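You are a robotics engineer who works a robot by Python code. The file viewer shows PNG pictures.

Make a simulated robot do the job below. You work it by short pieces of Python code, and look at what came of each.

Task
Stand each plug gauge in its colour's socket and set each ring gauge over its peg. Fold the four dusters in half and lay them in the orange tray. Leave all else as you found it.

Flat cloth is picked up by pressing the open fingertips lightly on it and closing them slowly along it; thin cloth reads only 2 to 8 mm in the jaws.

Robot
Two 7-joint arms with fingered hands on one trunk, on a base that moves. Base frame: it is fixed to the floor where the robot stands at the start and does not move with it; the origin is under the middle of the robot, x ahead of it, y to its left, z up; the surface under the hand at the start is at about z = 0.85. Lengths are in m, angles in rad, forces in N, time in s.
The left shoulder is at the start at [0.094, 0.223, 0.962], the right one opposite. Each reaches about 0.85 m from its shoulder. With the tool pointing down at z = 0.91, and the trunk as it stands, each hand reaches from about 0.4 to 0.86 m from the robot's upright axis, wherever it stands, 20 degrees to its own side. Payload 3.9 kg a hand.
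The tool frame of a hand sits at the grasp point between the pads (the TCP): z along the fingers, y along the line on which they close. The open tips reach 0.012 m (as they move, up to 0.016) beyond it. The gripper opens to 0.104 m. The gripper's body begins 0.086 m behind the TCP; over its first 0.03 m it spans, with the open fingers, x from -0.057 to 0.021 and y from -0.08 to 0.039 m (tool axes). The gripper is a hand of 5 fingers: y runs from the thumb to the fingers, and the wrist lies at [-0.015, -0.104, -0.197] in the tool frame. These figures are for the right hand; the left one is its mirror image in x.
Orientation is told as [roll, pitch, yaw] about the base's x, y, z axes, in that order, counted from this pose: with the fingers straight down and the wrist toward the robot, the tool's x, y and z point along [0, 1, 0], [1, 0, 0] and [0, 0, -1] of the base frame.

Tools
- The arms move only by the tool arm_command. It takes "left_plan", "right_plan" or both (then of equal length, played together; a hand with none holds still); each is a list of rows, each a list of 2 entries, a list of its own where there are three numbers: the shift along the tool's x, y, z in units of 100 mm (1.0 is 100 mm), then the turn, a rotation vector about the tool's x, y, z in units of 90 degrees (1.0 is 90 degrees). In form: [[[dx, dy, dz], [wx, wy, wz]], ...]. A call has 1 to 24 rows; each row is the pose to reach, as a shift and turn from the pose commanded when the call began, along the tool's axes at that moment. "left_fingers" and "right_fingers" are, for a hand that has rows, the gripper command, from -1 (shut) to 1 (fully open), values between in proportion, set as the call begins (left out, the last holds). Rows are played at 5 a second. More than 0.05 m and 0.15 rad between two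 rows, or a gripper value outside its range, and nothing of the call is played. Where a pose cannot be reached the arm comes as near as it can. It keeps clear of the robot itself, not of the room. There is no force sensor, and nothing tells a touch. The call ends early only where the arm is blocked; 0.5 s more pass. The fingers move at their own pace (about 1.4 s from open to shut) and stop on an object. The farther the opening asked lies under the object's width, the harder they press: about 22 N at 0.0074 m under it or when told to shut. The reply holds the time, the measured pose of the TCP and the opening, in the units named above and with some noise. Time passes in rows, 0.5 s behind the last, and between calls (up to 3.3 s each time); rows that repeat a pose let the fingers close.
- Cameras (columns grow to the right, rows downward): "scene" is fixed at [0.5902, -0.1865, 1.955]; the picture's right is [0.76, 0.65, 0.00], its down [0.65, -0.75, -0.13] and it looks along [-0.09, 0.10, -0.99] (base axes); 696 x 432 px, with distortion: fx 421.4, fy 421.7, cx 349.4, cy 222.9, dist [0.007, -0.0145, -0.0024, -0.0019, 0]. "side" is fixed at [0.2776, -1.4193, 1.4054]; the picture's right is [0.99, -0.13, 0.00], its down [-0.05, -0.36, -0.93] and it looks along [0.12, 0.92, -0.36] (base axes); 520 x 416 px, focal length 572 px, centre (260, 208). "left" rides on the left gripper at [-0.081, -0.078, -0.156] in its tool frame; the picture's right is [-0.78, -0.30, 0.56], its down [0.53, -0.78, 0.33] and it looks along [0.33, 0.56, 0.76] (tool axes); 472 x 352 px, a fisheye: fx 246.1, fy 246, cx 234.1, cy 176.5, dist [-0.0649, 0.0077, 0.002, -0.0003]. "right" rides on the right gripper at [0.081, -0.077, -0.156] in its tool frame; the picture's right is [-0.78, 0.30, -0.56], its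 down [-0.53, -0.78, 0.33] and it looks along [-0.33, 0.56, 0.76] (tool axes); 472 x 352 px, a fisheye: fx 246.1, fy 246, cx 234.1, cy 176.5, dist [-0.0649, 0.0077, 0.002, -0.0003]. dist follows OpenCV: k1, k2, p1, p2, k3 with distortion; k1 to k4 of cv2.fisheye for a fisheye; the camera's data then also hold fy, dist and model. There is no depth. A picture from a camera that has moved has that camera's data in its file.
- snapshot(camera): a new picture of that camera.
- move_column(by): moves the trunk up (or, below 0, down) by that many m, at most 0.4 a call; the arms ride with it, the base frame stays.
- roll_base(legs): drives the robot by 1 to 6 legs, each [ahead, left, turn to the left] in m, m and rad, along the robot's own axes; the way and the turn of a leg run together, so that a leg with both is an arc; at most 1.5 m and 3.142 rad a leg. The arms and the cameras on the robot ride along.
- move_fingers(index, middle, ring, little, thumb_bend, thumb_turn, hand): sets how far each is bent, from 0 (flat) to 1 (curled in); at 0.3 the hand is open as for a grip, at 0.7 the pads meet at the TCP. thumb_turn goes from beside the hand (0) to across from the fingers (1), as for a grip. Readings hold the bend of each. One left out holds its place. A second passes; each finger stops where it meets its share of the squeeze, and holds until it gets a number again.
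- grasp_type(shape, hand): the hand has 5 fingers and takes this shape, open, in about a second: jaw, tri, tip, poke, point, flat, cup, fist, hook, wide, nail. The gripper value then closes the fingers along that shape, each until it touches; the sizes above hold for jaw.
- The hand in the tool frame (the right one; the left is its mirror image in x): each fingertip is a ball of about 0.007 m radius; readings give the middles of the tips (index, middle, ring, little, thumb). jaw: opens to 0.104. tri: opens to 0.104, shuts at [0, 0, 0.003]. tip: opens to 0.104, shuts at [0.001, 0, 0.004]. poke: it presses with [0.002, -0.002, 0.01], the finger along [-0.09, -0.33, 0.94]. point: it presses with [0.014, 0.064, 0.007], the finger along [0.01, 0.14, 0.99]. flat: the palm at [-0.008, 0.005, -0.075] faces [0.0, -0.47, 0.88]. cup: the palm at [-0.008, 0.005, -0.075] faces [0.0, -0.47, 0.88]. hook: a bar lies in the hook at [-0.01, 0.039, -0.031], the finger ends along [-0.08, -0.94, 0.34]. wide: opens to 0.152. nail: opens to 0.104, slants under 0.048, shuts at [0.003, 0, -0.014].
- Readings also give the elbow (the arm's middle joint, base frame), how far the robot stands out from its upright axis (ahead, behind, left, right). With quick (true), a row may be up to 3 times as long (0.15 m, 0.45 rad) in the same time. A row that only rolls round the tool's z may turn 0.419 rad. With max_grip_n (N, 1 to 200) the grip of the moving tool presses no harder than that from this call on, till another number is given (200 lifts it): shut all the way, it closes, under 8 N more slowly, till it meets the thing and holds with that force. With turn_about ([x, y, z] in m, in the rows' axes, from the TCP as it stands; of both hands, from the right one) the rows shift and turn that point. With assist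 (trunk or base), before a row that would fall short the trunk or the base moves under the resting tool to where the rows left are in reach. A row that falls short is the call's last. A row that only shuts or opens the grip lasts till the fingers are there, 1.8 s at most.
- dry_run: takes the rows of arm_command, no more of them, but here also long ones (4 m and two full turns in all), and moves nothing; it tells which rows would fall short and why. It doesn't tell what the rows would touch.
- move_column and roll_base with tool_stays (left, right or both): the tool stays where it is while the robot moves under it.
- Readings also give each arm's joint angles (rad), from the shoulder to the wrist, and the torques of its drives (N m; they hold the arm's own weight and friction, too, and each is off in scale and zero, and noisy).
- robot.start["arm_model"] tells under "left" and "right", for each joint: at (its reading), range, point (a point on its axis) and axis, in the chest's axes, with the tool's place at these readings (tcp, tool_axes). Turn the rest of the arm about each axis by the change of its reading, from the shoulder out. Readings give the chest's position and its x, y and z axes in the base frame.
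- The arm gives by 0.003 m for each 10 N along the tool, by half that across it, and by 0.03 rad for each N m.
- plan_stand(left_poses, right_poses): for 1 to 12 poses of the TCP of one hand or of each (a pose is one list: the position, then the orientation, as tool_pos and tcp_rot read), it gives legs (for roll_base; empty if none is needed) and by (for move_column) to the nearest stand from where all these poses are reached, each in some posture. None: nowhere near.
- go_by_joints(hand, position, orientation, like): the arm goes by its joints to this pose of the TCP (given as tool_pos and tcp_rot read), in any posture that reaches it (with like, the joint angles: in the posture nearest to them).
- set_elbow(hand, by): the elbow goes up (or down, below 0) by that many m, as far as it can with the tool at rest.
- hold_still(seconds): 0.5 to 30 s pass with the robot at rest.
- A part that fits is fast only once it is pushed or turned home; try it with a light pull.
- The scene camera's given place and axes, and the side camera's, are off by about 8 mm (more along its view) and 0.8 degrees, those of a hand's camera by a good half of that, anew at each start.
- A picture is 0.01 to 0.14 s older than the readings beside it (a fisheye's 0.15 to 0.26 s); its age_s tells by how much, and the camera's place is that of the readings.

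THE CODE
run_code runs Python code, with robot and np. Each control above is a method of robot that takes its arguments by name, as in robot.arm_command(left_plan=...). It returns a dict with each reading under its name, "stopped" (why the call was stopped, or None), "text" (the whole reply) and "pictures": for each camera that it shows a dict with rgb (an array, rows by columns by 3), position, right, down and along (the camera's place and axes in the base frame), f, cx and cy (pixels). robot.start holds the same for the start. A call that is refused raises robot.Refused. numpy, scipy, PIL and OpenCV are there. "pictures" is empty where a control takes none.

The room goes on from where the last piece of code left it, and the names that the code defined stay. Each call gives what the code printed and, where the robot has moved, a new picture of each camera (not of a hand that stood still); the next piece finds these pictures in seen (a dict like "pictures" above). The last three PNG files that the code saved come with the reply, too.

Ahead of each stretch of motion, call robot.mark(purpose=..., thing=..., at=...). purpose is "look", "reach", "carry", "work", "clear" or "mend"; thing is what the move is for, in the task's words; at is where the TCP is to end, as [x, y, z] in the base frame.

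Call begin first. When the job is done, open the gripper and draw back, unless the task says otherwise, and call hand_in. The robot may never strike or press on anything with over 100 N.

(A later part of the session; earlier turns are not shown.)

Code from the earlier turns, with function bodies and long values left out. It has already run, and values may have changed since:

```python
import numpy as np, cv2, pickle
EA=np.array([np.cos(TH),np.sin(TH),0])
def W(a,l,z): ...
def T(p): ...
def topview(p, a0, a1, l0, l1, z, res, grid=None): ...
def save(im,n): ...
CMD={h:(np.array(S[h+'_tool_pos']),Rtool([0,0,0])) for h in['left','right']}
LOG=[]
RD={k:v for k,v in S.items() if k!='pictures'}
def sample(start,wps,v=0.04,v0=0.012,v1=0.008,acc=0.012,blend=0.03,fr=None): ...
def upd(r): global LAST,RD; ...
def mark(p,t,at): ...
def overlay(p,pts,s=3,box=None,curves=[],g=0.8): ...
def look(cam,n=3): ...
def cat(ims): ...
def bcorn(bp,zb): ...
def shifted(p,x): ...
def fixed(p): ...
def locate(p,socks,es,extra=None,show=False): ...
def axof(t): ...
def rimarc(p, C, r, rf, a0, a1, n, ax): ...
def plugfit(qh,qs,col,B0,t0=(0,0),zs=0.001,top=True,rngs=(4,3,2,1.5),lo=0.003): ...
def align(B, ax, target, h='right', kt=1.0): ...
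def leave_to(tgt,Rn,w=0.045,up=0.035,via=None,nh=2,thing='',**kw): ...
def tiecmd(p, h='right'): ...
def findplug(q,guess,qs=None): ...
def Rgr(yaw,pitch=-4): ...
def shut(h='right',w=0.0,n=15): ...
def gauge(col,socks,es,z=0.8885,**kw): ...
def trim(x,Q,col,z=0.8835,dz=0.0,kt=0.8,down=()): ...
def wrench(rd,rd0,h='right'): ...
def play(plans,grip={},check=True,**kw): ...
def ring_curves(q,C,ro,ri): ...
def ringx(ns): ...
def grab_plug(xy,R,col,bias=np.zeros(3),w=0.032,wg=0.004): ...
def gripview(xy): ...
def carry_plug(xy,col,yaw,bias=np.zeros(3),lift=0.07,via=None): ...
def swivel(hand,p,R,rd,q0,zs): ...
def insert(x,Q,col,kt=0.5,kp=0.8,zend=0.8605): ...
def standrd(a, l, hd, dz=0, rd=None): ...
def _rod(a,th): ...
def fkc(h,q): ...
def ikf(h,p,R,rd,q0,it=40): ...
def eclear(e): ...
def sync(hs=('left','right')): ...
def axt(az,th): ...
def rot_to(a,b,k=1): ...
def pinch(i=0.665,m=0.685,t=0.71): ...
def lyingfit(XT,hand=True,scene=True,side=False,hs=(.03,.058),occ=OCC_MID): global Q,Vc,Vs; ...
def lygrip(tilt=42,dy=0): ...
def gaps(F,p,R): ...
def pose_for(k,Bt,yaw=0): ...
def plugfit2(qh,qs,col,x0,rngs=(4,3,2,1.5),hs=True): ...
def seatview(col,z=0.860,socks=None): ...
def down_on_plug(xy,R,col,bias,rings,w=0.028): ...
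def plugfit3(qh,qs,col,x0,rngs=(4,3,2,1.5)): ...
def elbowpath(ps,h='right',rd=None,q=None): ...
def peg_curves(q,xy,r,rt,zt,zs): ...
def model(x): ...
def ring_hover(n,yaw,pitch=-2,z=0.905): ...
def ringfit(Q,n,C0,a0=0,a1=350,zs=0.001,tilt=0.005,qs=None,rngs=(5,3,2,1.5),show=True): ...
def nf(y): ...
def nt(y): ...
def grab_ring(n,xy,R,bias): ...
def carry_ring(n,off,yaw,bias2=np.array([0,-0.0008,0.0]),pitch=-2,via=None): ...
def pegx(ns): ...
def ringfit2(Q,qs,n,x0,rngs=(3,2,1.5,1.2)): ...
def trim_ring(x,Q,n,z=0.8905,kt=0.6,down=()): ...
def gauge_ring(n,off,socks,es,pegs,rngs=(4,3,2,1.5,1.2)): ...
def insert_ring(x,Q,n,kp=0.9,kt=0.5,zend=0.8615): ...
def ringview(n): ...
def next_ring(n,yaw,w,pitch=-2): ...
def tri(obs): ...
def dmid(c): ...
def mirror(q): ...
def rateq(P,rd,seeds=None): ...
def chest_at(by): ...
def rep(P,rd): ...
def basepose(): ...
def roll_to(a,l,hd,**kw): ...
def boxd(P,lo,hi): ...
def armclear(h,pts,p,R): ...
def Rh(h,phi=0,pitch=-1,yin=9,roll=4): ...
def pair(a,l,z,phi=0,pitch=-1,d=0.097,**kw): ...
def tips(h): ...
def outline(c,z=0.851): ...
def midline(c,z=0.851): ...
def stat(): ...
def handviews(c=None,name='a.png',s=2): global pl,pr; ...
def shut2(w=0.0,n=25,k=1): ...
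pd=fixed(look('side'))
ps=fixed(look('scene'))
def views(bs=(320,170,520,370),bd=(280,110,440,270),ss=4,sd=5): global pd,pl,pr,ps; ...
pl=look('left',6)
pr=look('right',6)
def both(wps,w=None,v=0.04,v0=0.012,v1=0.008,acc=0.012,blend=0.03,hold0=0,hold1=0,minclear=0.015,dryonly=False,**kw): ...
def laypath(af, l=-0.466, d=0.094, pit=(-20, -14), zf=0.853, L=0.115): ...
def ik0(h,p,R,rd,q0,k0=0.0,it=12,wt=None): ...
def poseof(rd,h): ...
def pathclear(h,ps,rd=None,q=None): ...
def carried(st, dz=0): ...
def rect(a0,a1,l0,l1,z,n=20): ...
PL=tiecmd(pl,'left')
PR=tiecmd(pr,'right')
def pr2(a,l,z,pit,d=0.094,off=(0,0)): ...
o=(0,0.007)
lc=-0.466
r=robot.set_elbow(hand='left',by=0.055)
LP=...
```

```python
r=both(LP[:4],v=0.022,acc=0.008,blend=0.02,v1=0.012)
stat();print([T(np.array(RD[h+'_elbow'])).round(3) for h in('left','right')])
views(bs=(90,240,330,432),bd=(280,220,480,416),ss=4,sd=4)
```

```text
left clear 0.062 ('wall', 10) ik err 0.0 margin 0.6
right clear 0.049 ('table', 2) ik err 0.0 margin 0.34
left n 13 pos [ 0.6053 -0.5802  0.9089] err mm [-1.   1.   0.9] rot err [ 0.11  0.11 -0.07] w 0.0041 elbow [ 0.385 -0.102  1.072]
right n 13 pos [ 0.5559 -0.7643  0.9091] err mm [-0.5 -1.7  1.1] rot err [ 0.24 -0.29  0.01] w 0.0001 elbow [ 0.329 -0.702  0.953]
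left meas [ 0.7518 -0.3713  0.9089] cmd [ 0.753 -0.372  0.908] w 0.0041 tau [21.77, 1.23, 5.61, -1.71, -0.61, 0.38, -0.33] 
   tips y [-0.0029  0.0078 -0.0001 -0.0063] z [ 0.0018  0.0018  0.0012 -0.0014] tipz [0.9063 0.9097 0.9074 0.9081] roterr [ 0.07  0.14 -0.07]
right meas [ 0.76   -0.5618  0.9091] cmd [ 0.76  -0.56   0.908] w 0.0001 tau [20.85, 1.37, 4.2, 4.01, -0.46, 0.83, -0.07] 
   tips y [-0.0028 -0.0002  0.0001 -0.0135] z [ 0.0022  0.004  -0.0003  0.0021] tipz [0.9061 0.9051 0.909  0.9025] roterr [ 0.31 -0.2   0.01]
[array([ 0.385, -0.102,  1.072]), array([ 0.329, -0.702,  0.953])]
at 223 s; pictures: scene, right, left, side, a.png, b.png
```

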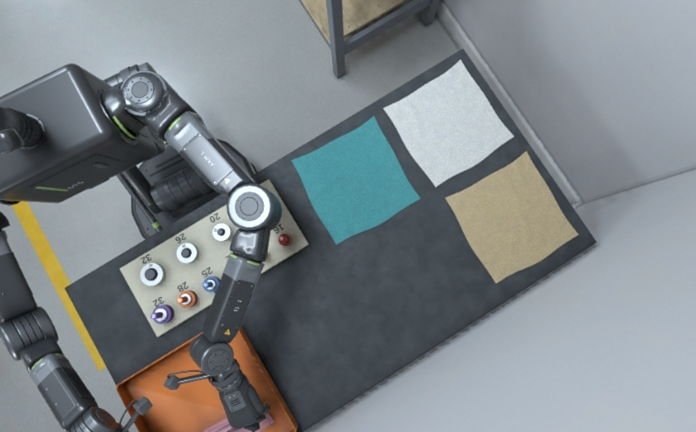

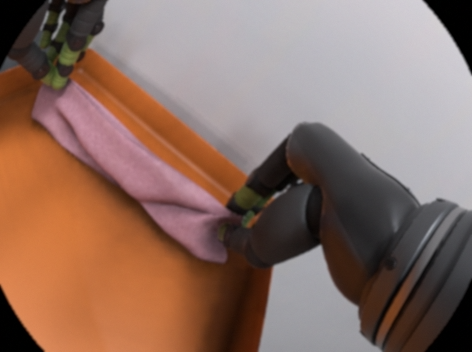

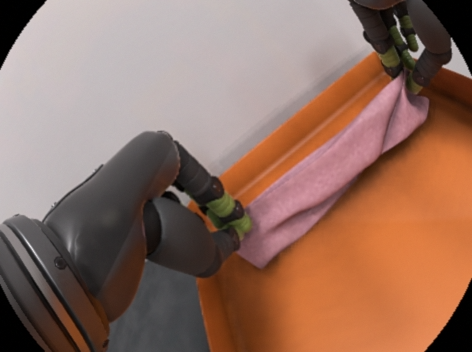

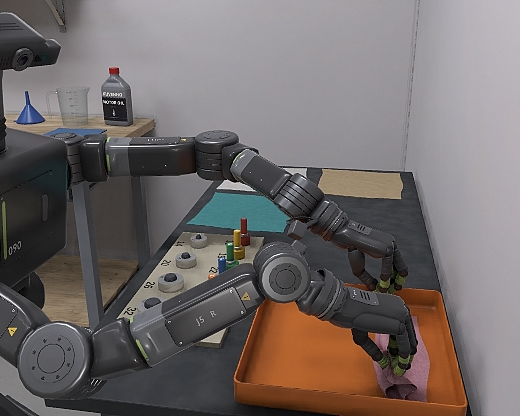

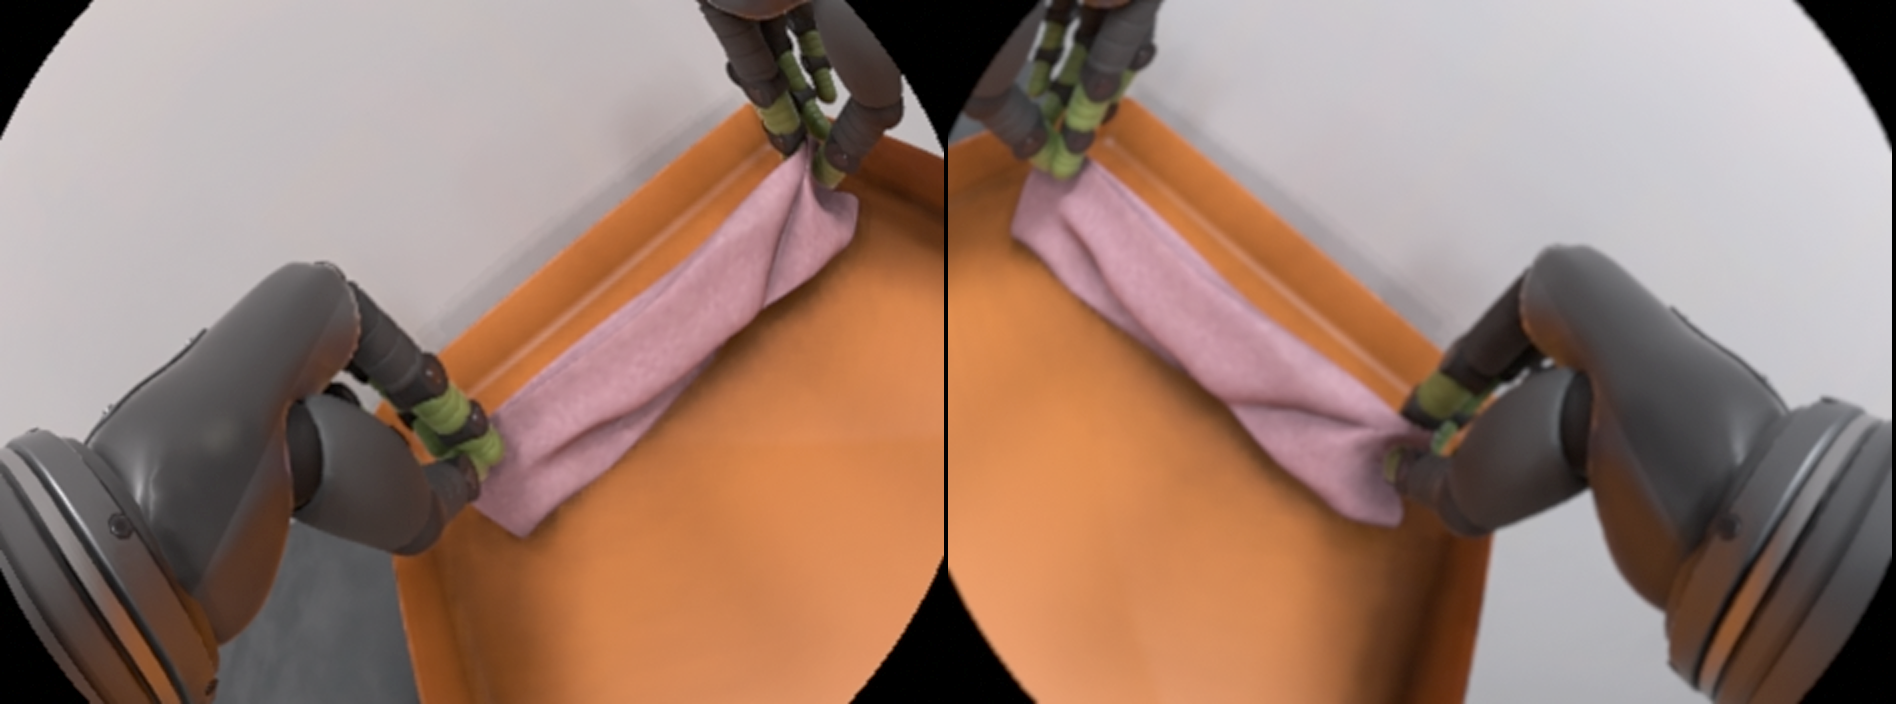

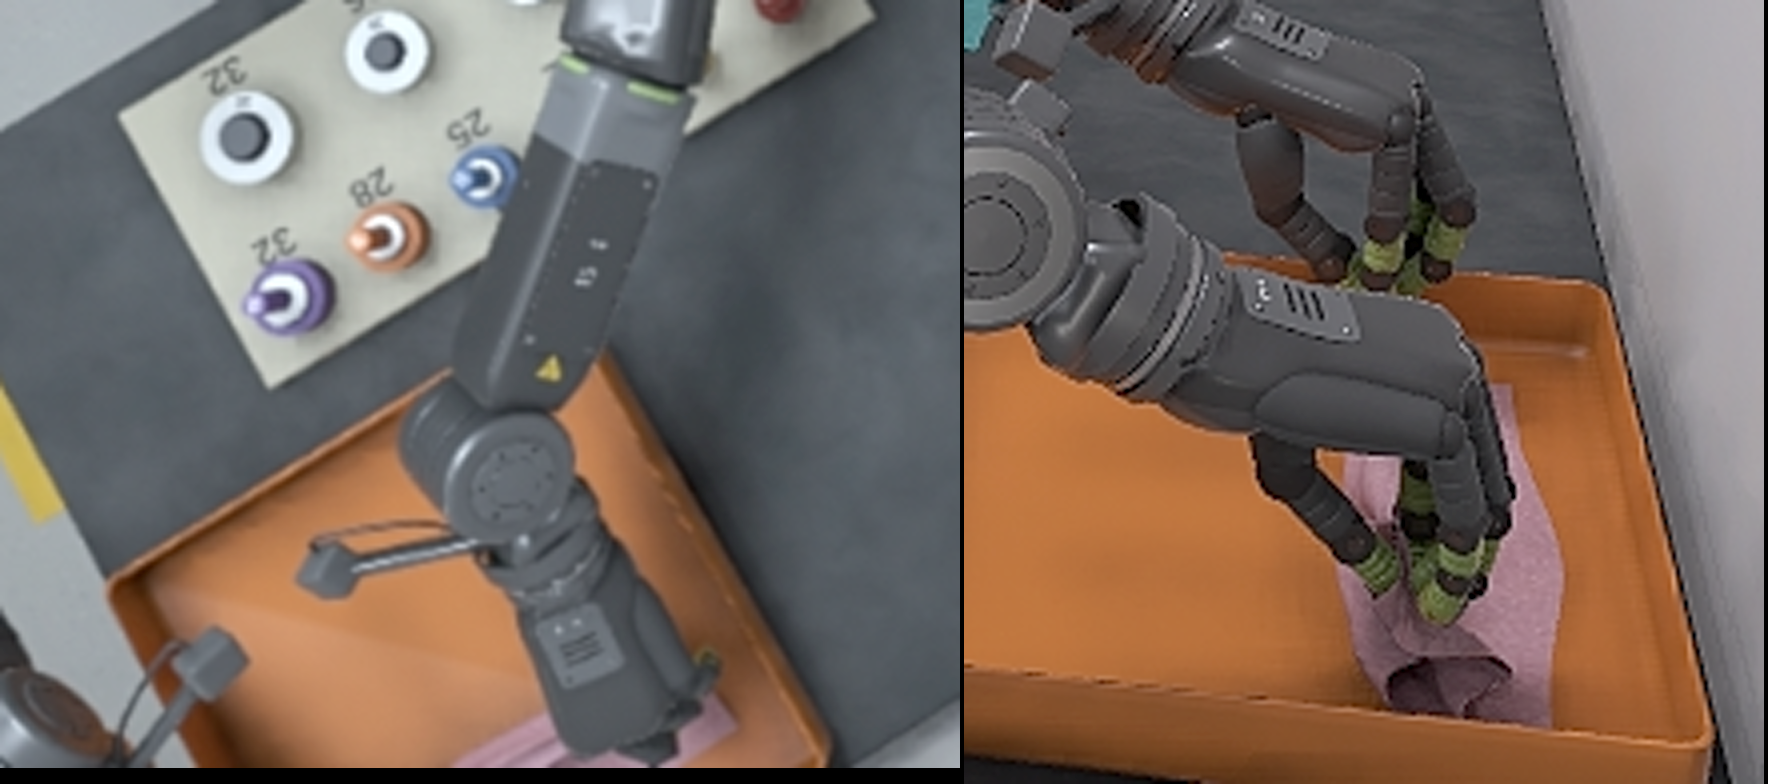

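```python
r=both([LP[4],pr2(0.675,lc,0.875,-14,off=o)],v=0.018,acc=0.006,blend=0.02,v0=0.012,v1=0.006)
stat();print([T(np.array(RD[h+'_elbow'])).round(3) for h in('left','right')])
views(bs=(90,240,330,432),bd=(280,220,480,416),ss=4,sd=4)
```

```text
left clear 0.07 ('table', 9) ik err 0.0 margin 0.75
right clear 0.05 ('table', 2) ik err 0.0 margin 0.65
left n 7 pos [ 0.5314 -0.5584  0.8761] err mm [-0.5 -0.6  1.1] rot err [-0.13 -0.24 -0.22] w 0.0041 elbow [ 0.375 -0.068  1.064]
right n 7 pos [ 0.4826 -0.7398  0.8773] err mm [ 0.6 -0.6  2.3] rot err [ 0.14 -0.29 -0.03] w 0.0001 elbow [ 0.296 -0.738  0.913]
left meas [ 0.6747 -0.3728  0.8761] cmd [ 0.675 -0.372  0.875] w 0.0041 tau [19.99, 0.85, 6.21, -0.92, -0.52, 0.41, -0.33] 
   tips y [-0.0029  0.0078 -0.0001 -0.0063] z [ 0.0018  0.001   0.0012 -0.0014] tipz [0.8738 0.8767 0.8741 0.8759] roterr [-0.05 -0.27 -0.22]
right meas [ 0.6827 -0.5604  0.8773] cmd [ 0.682 -0.56   0.875] w 0.0001 tau [18.34, 1.11, 4.77, 4.05, -0.58, 0.9, 0.01] 
   tips y [-0.0028 -0.0002  0.0001 -0.0135] z [ 0.0022  0.004  -0.0003  0.0021] tipz [0.8746 0.873  0.8767 0.8719] roterr [ 0.22 -0.24 -0.03]
[array([ 0.375, -0.068,  1.064]), array([ 0.296, -0.738,  0.913])]
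at 225 s; pictures: scene, right, left, side, a.png, b.png
```

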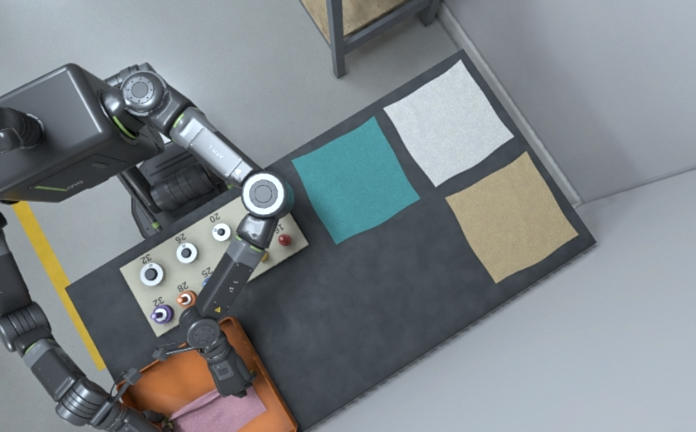

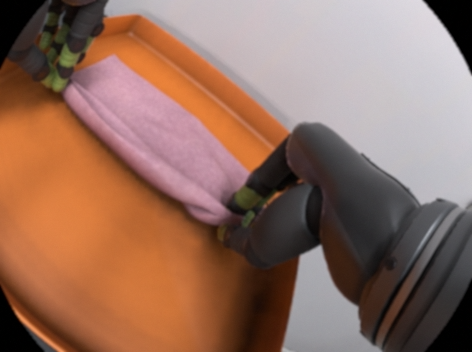

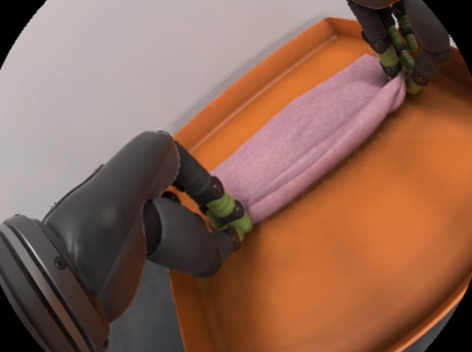

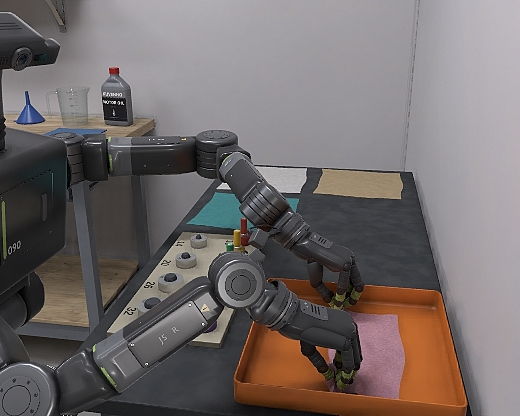

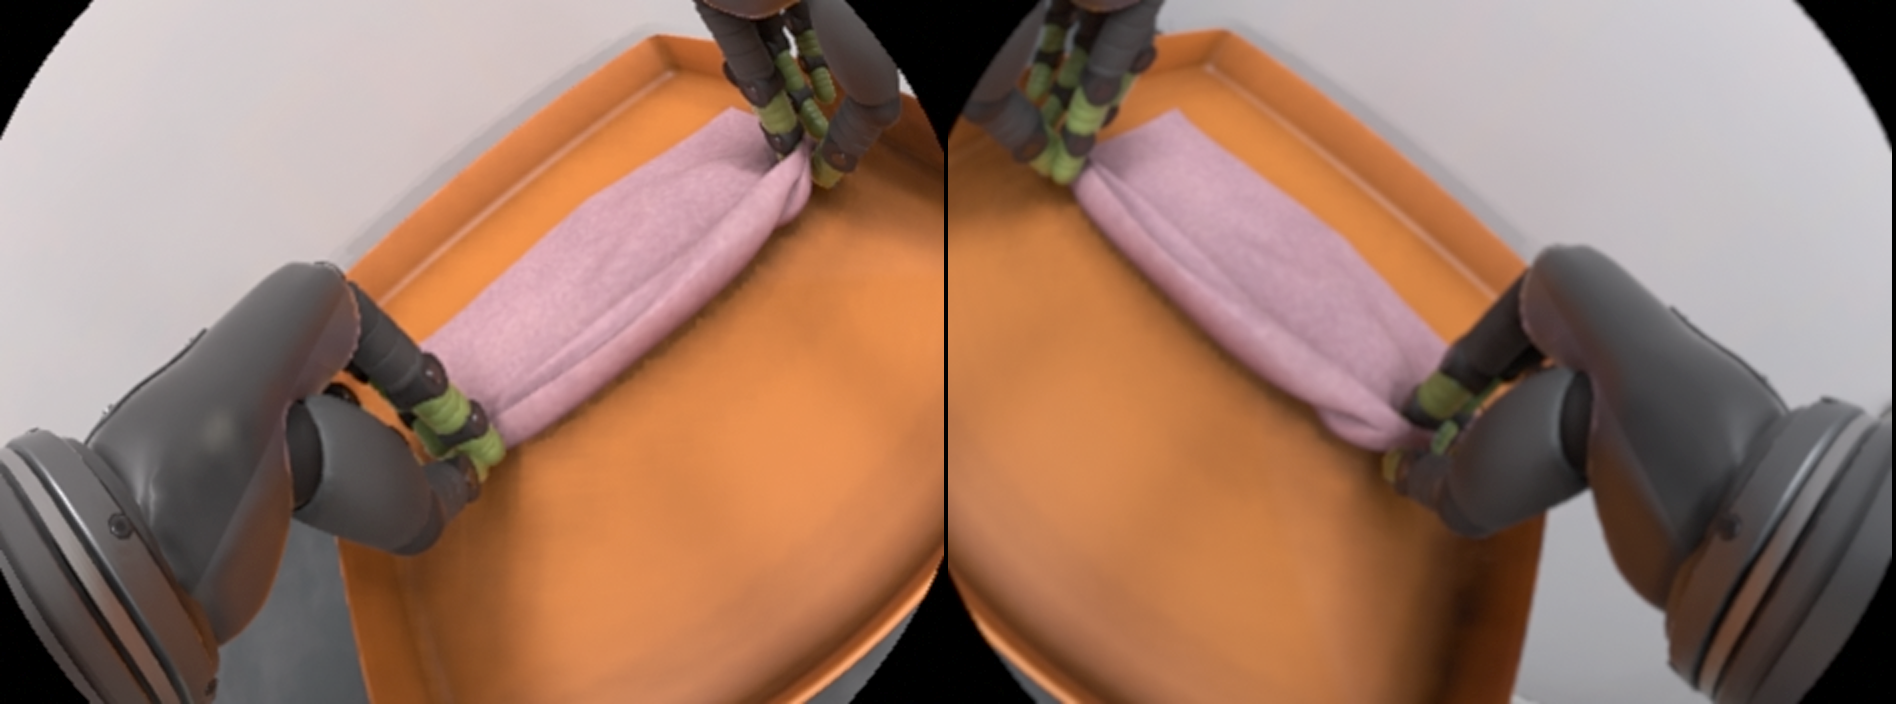

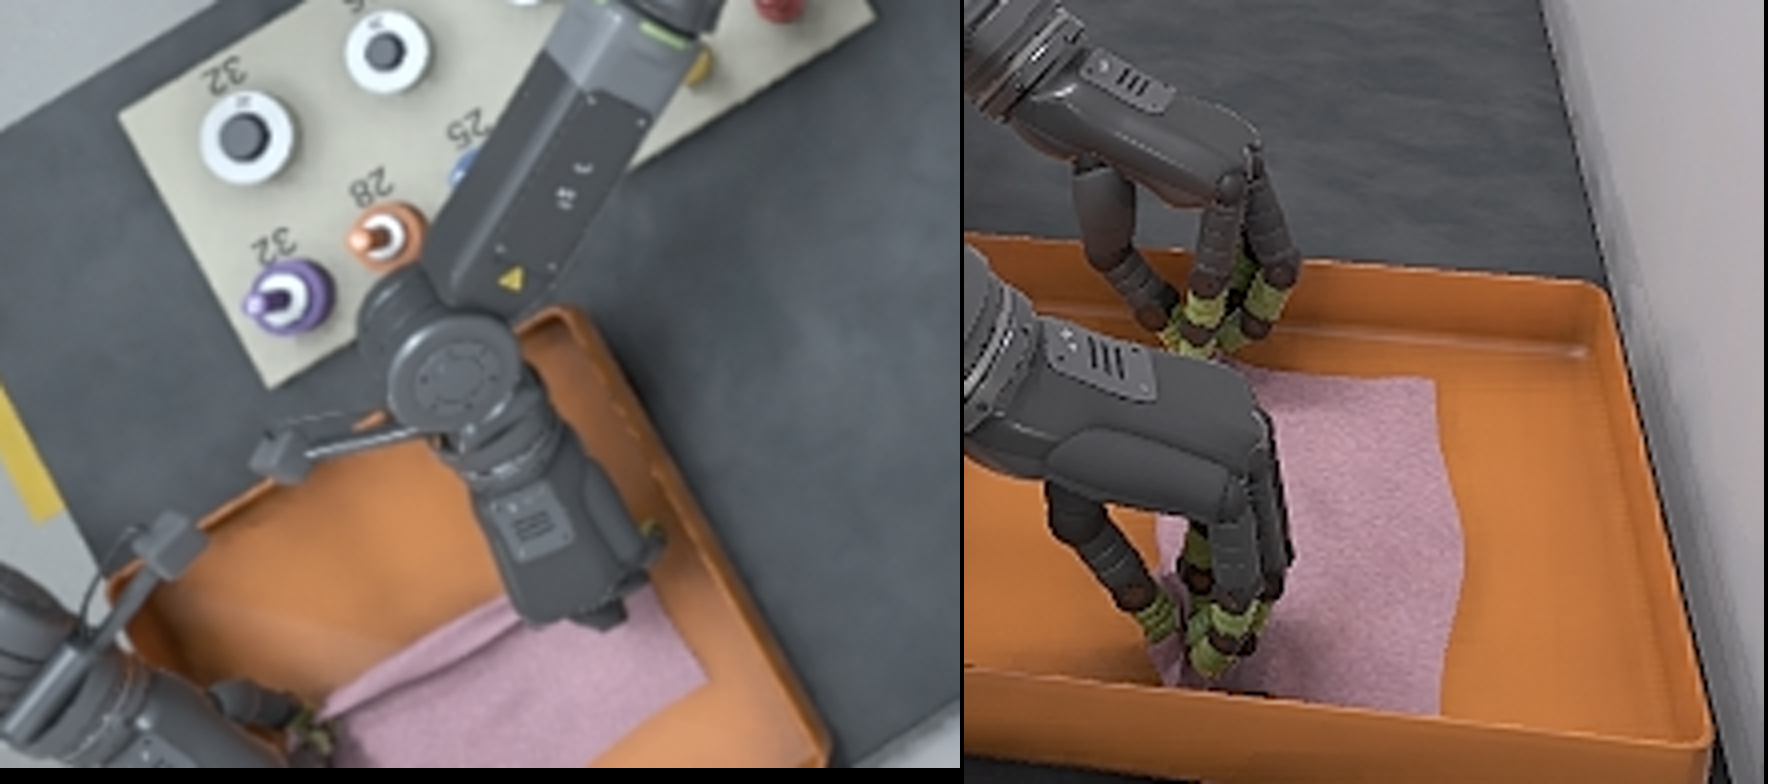

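```python
mark('clear','pink duster',W(0.65,-0.56,0.99))
r=both([pr2(0.668,lc,0.90,-12,off=o),pr2(0.655,lc,0.99,-4,off=o)],w=0.05,hold0=3,v=0.03,v0=0.006,acc=0.008,v1=0.01)
stat()
def trayviews():
    global pl,pr,pd,ps,PL,PR
    pl=look('left',4);pr=look('right',4);pd=fixed(look('side',4));ps=fixed(look('scene',3));PL=tiecmd(pl,'left');PR=tiecmd(pr,'right')
    save(cat([overlay(pl,[],2),overlay(pr,[],2)]),'a.png')
    save(overlay(pd,[],5,(230,260,480,416)),'b.png')
    save(cat([topview(p,0.52,0.87,-0.64,-0.29,0.857,0.0007,0.05) for p in(PL,PR,pd)]),'c.png')
trayviews()
```

```text
left clear 0.07 ('table', 9) ik err 0.0 margin 0.77
right clear 0.053 ('table', 2) ik err 0.0 margin 0.44
left n 10 pos [ 0.5124 -0.553   0.9902] err mm [-0.4 -1.3  0.2] rot err [-0.03 -0.05 -0.01] w 0.0485 elbow [ 0.373 -0.078  1.126]
right n 10 pos [ 0.4636 -0.7346  0.9921] err mm [ 0.6 -1.5  2.1] rot err [-0.06 -0.05 -0.  ] w 0.0482 elbow [ 0.339 -0.72   0.996]
left meas [ 0.655  -0.3733  0.9902] cmd [ 0.655 -0.372  0.99 ] w 0.0485 tau [20.51, 0.04, 6.21, -1.28, -0.46, 0.67, -0.26] 
   tips y [ 0.0328  0.0318  0.0319 -0.0333] z [ 0.0042  0.0039 -0.0004  0.0031] tipz [0.9886 0.9879 0.9912 0.9848] roterr [-0.02 -0.06 -0.01]
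right meas [ 0.663  -0.5612  0.9921] cmd [ 0.662 -0.56   0.99 ] w 0.0482 tau [19.29, -0.24, 4.28, 3.48, -0.22, 0.77, -0.03] 
   tips y [ 0.0324  0.0319  0.0315 -0.0335] z [ 0.0036  0.0039 -0.0007  0.0027] tipz [0.9911 0.9898 0.9934 0.9871] roterr [-0.04 -0.07 -0.  ]
at 228 s; pictures: scene, right, left, side, a.png, b.png, c.png
```

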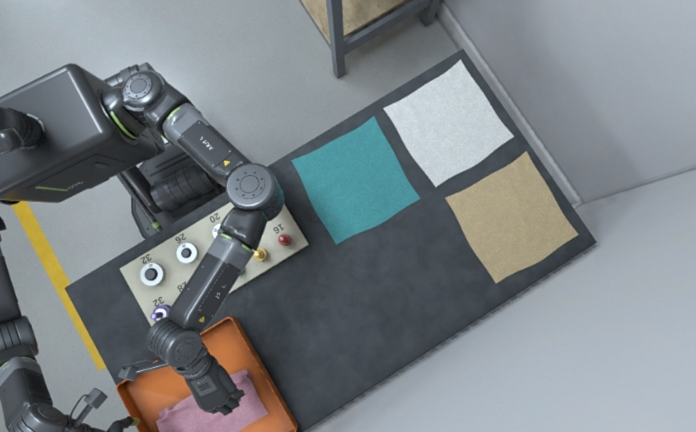

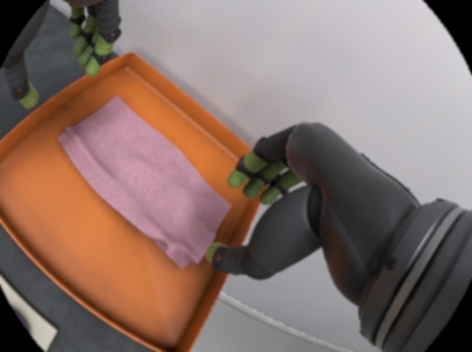

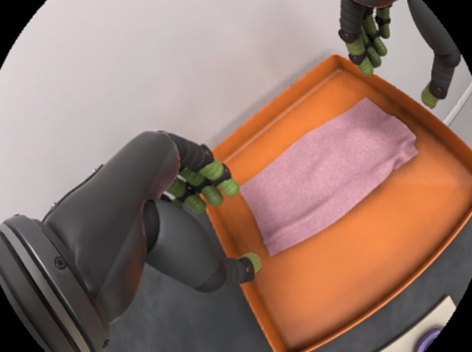

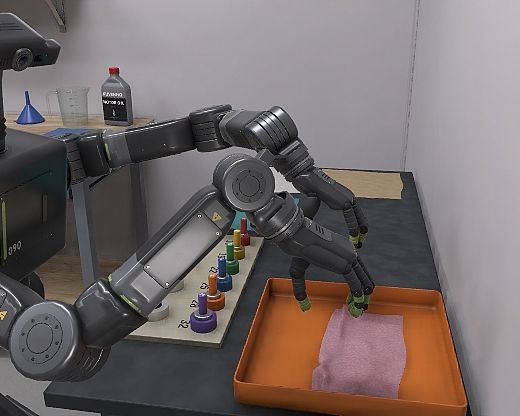

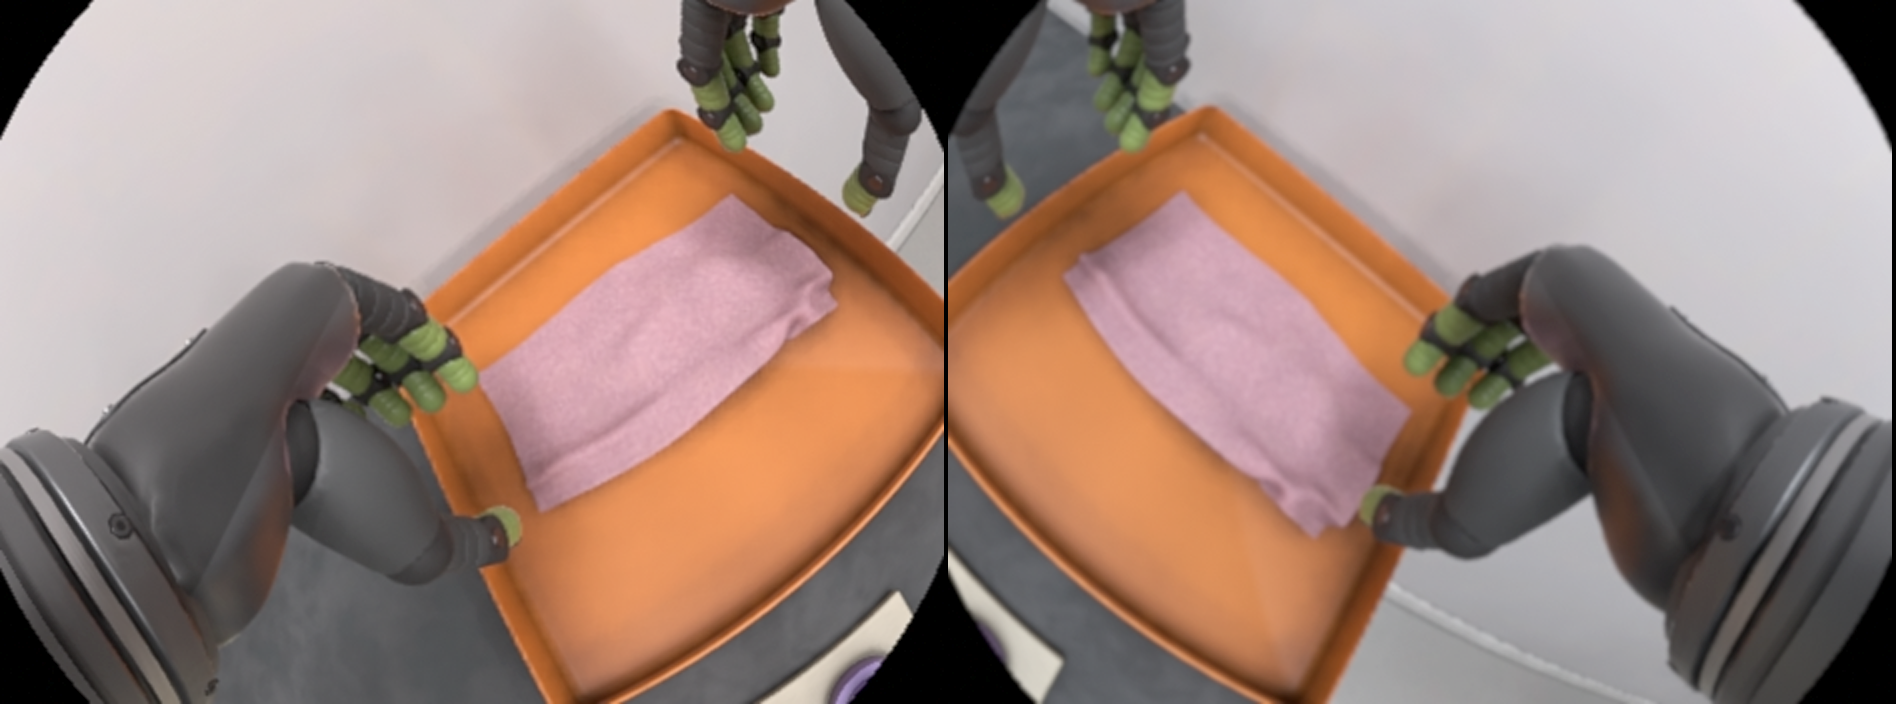

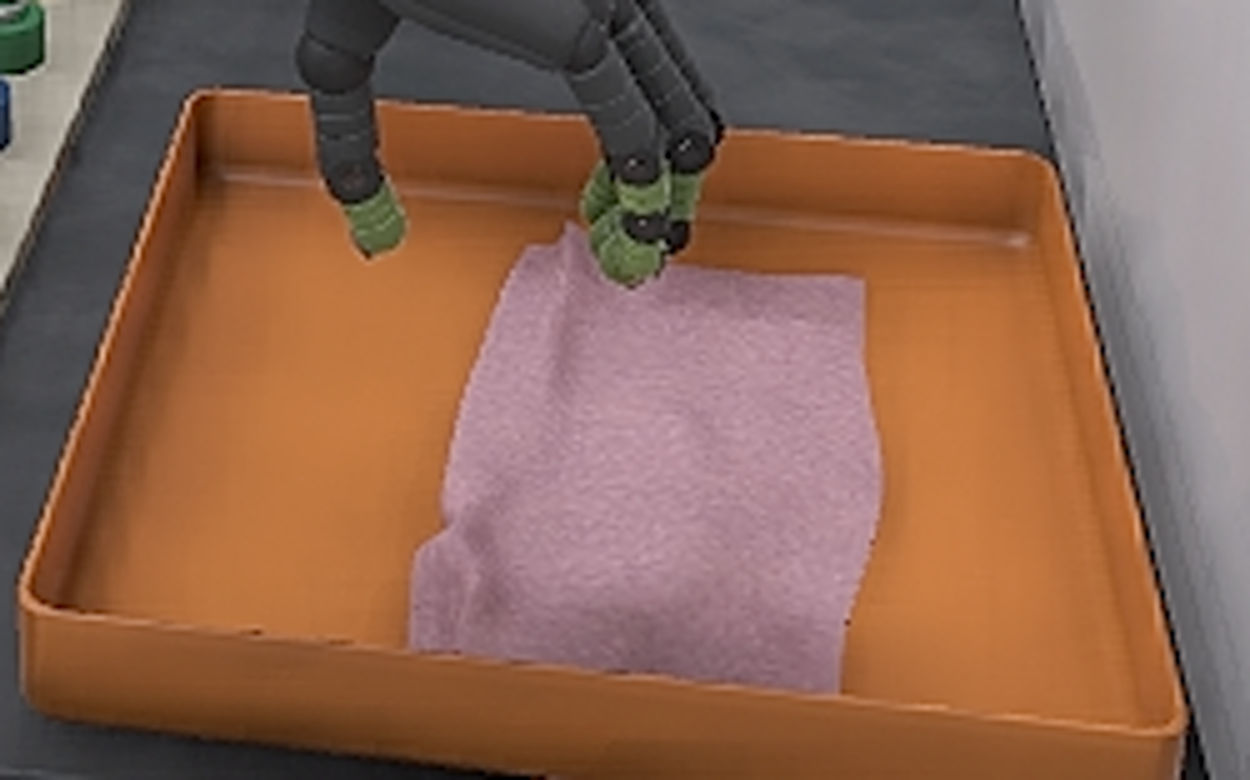

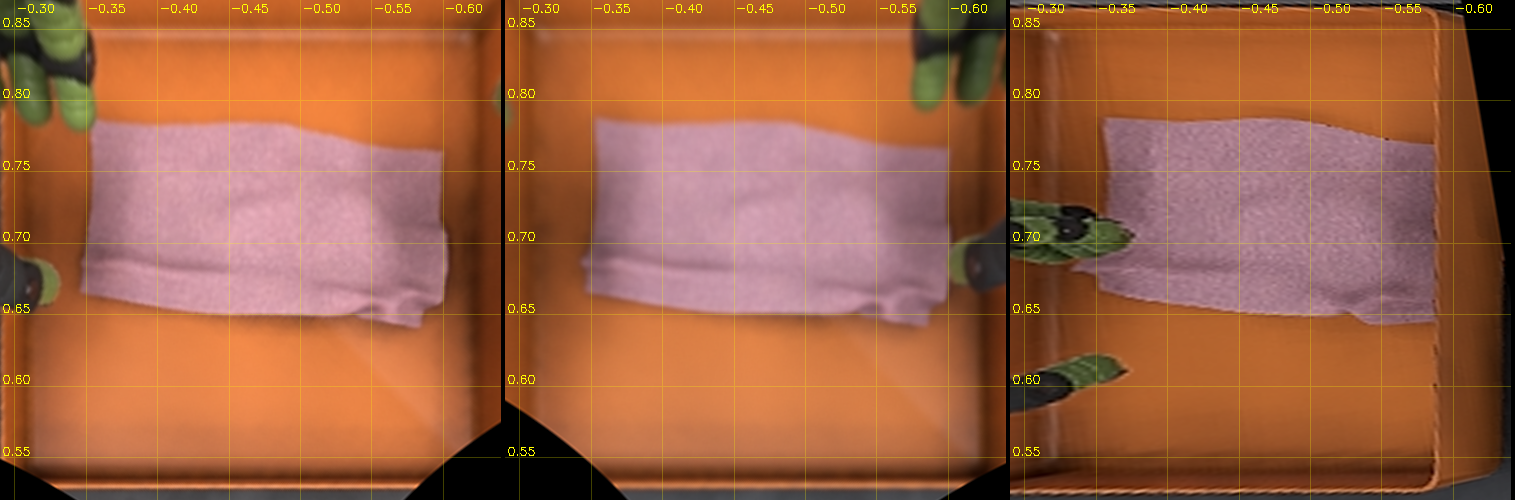

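```python
pl=look('left',10);pr=look('right',10);pd=fixed(look('side',10));ps=fixed(look('scene',10));PL=tiecmd(pl,'left');PR=tiecmd(pr,'right')
def enh(p,a0,a1,l0,l1,z=0.857,res=0.0004,sig=3,gain=6):
    im=topview(p,a0,a1,l0,l1,z,res).astype(np.float32);g=im.mean(2);g=cv2.GaussianBlur(g,(0,0),sig)
    m=np.median(g[g.shape[0]//3:2*g.shape[0]//3,g.shape[1]//3:2*g.shape[1]//3]);return np.repeat(np.clip(128+(g-m)*gain,0,255).astype(np.uint8)[...,None],3,2)
A=[enh(p,0.62,0.81,-0.62,-0.33) for p in(PL,PR,pd,ps)]
save(np.vstack([cat(A[:2]),cat(A[2:])]),'a.png')
save(cat([overlay(pl,[],8,(340,85,430,175),g=1.2),overlay(pr,[],8,(45,85,135,175),g=1.2)]),'b.png')
save(cat([overlay(pl,[],8,(220,170,310,265),g=1.2),overlay(pr,[],8,(150,180,240,275),g=1.2)]),'c.png')
```

```text
at 228 s; pictures: a.png, b.png, c.png
```

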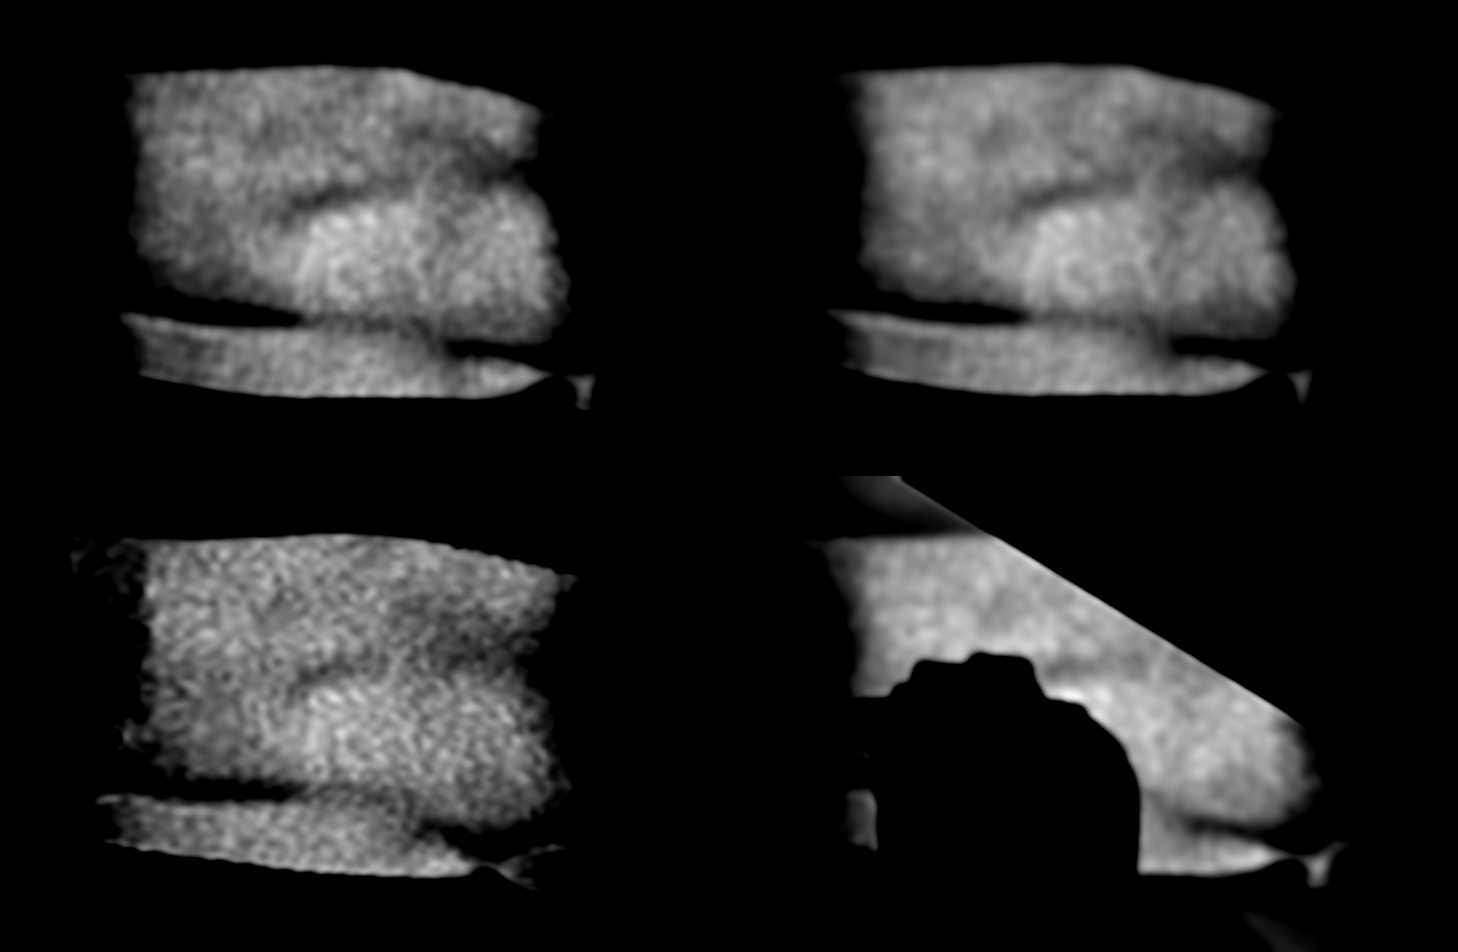

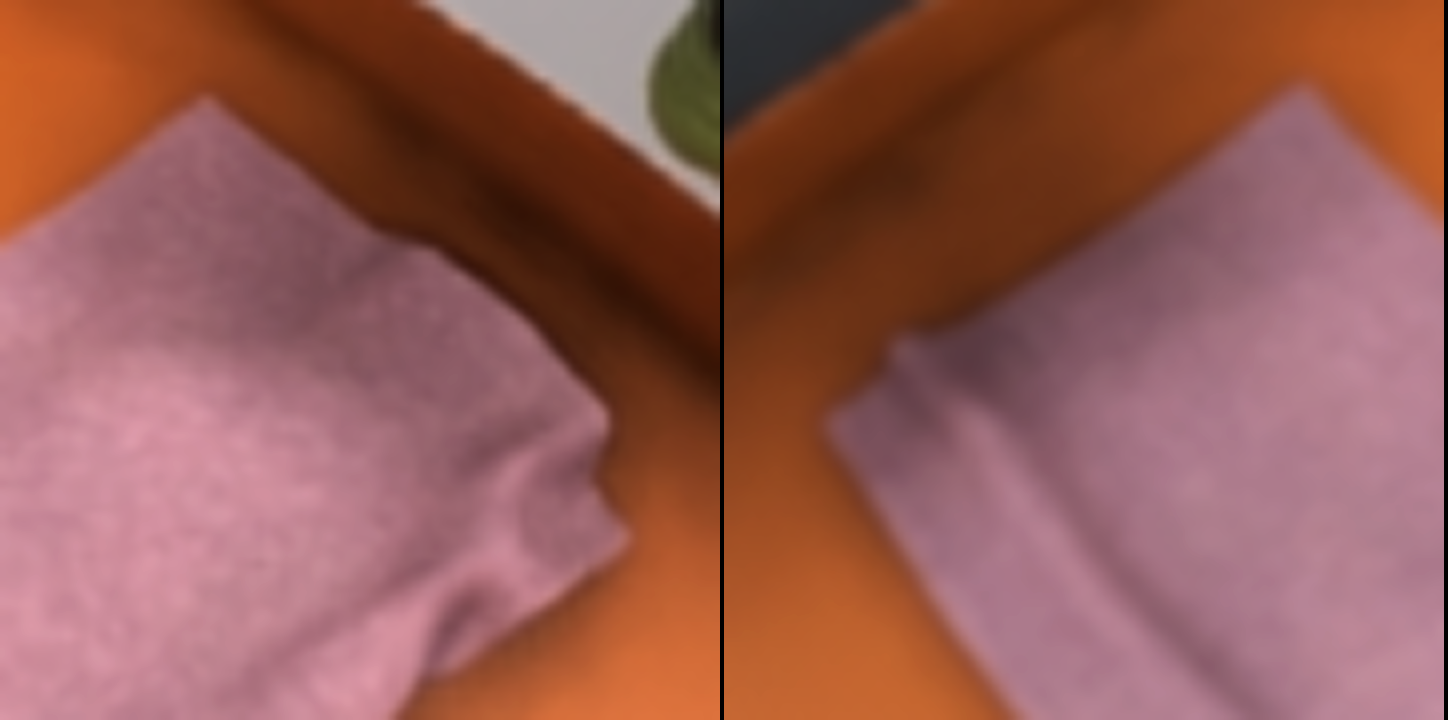

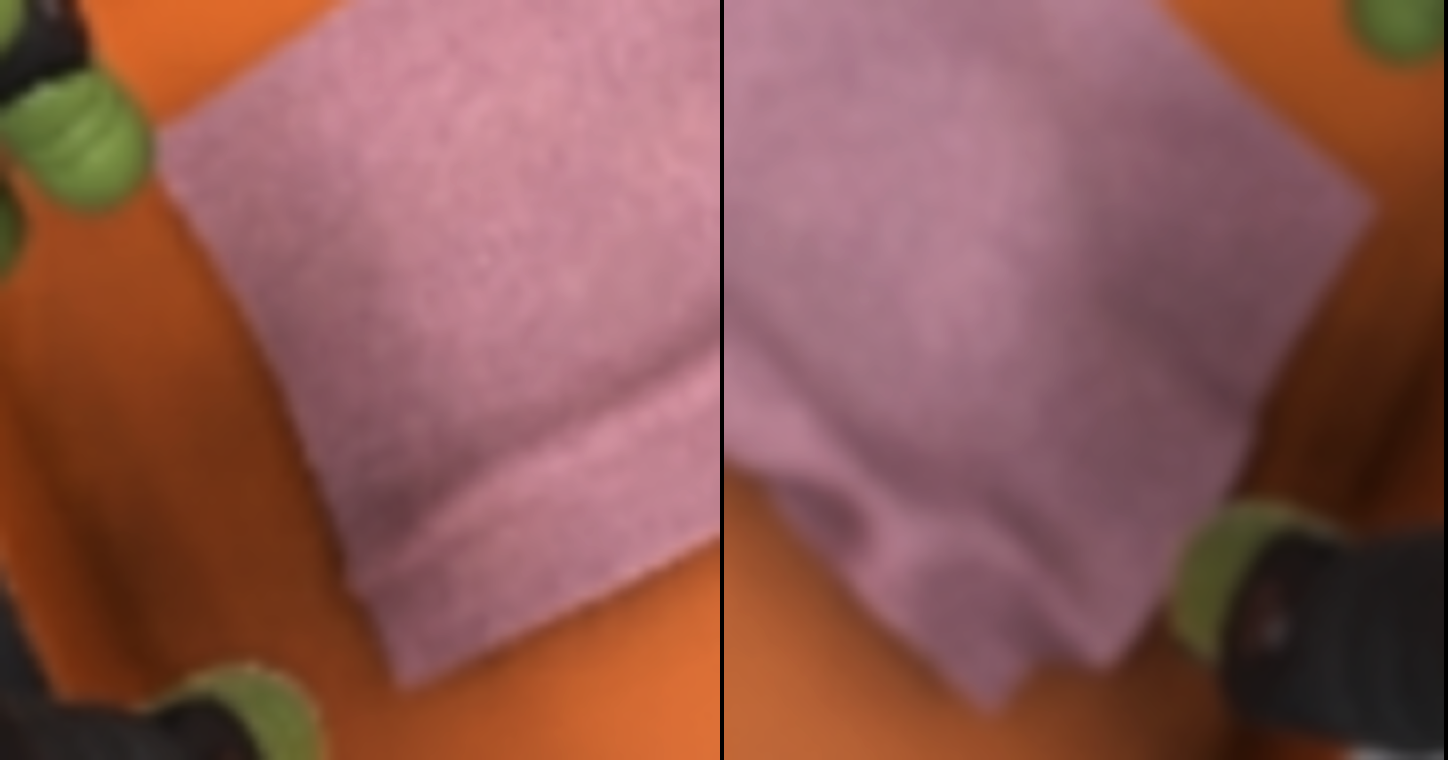

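```python
def px(x0,y0,x,y,s=8): return (x0+(x+.5)/s-.5,y0+(y+.5)/s-.5)
pts={'farL':[(PL,px(220,170,155,135)),(PR,px(45,85,1305-724,80)),(pd,(230+864/5-.4,260+279/5-.4))],
'farR':[(PL,px(340,85,208,92)),(PR,px(150,180,1382-724,205))],
'foldL':[(PL,px(220,170,402,690)),(PR,px(45,85,822-724,425)),(pd,(230+527/5-.4,260+245/5-.4))],
'ridgeL':[(PL,px(220,170,346,588)),(PR,px(45,85,893-724,340)),(pd,(230+570/5-.4,260+222/5-.4))],
'foldR':[(PL,px(340,85,632,540)),(PR,px(150,180,992-724,714))],
'lumpR':[(PL,px(340,85,612,415)),(PR,px(150,180,1103-724,672))]}
for k,v in pts.items(): print(k,T(tri(v)).round(4),T(tri(v[:2])).round(4))
```

```text
farL [ 0.7877 -0.3548  0.8561] [ 0.7773 -0.3597  0.8689]
farR [ 0.7672 -0.6023  0.8543] [ 0.7672 -0.6023  0.8543]
foldL [ 0.6672 -0.3445  0.8524] [ 0.6665 -0.3454  0.8546]
ridgeL [ 0.6824 -0.3484  0.8658] [ 0.6811 -0.3496  0.8687]
foldR [ 0.6435 -0.5869  0.8507] [ 0.6435 -0.5869  0.8507]
lumpR [ 0.6564 -0.5953  0.8642] [ 0.6564 -0.5953  0.8642]
at 228 s; pictures: none, as the robot has not moved
```

```python
def pr3(aL,lL,aR,lR,z,pit,yin=12,roll=1,phi=0): return {'left':(W(aL,lL,z),Rh('left',phi,pit,yin,roll)),'right':(W(aR,lR,z),Rh('right',phi,pit,yin,roll))}
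G=lambda z,pit=-2.5:pr3(0.670,-0.373,0.651,-0.561,z,pit)
mark('mend','pink duster',G(0.865)['right'][0])
r=both([G(0.90),G(0.8655)],w=0.033,v=0.03,v1=0.003,acc=0.007)
stat()
pl=look('left');pr=look('right');pd=fixed(look('side'))
save(cat([overlay(pl,[],2),overlay(pr,[],2)]),'a.png');save(overlay(pd,[],5,(230,260,480,416)),'b.png')
```

```text
left clear 0.065 ('table', 10) ik err 0.0 margin 0.77
right clear 0.057 ('table', 2) ik err 0.0 margin 0.45
left n 7 pos [ 0.5272 -0.5566  0.8686] err mm [0.4 0.6 3.1] rot err [ 0.11 -0.08  0.3 ] w 0.0328 elbow [ 0.381 -0.09   1.073]
right n 7 pos [ 0.4506 -0.7328  0.8674] err mm [-1.6 -2.   1.9] rot err [-0.22 -0.29  0.09] w 0.0326 elbow [ 0.303 -0.736  0.922]
left meas [ 0.6702 -0.3723  0.8686] cmd [ 0.67   -0.373   0.8655] w 0.0328 tau [20.98, 0.07, 6.01, -0.67, -0.46, 0.7, -0.21] 
   tips y [ 0.0245  0.0232  0.0237 -0.0236] z [0.0036 0.0036 0.0001 0.0029] tipz [0.8661 0.8659 0.8694 0.8647] roterr [ 0.13 -0.05  0.3 ]
right meas [ 0.6501 -0.5634  0.8674] cmd [ 0.651  -0.561   0.8655] w 0.0326 tau [17.41, 0.15, 3.85, 3.14, -0.22, 0.63, -0.06] 
   tips y [ 0.023   0.0237  0.0238 -0.0245] z [ 0.0044  0.0047 -0.0003  0.0034] tipz [0.8641 0.8638 0.8687 0.8628] roterr [-0.13 -0.34  0.09]
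at 230 s; pictures: scene, right, left, side, a.png, b.png
```

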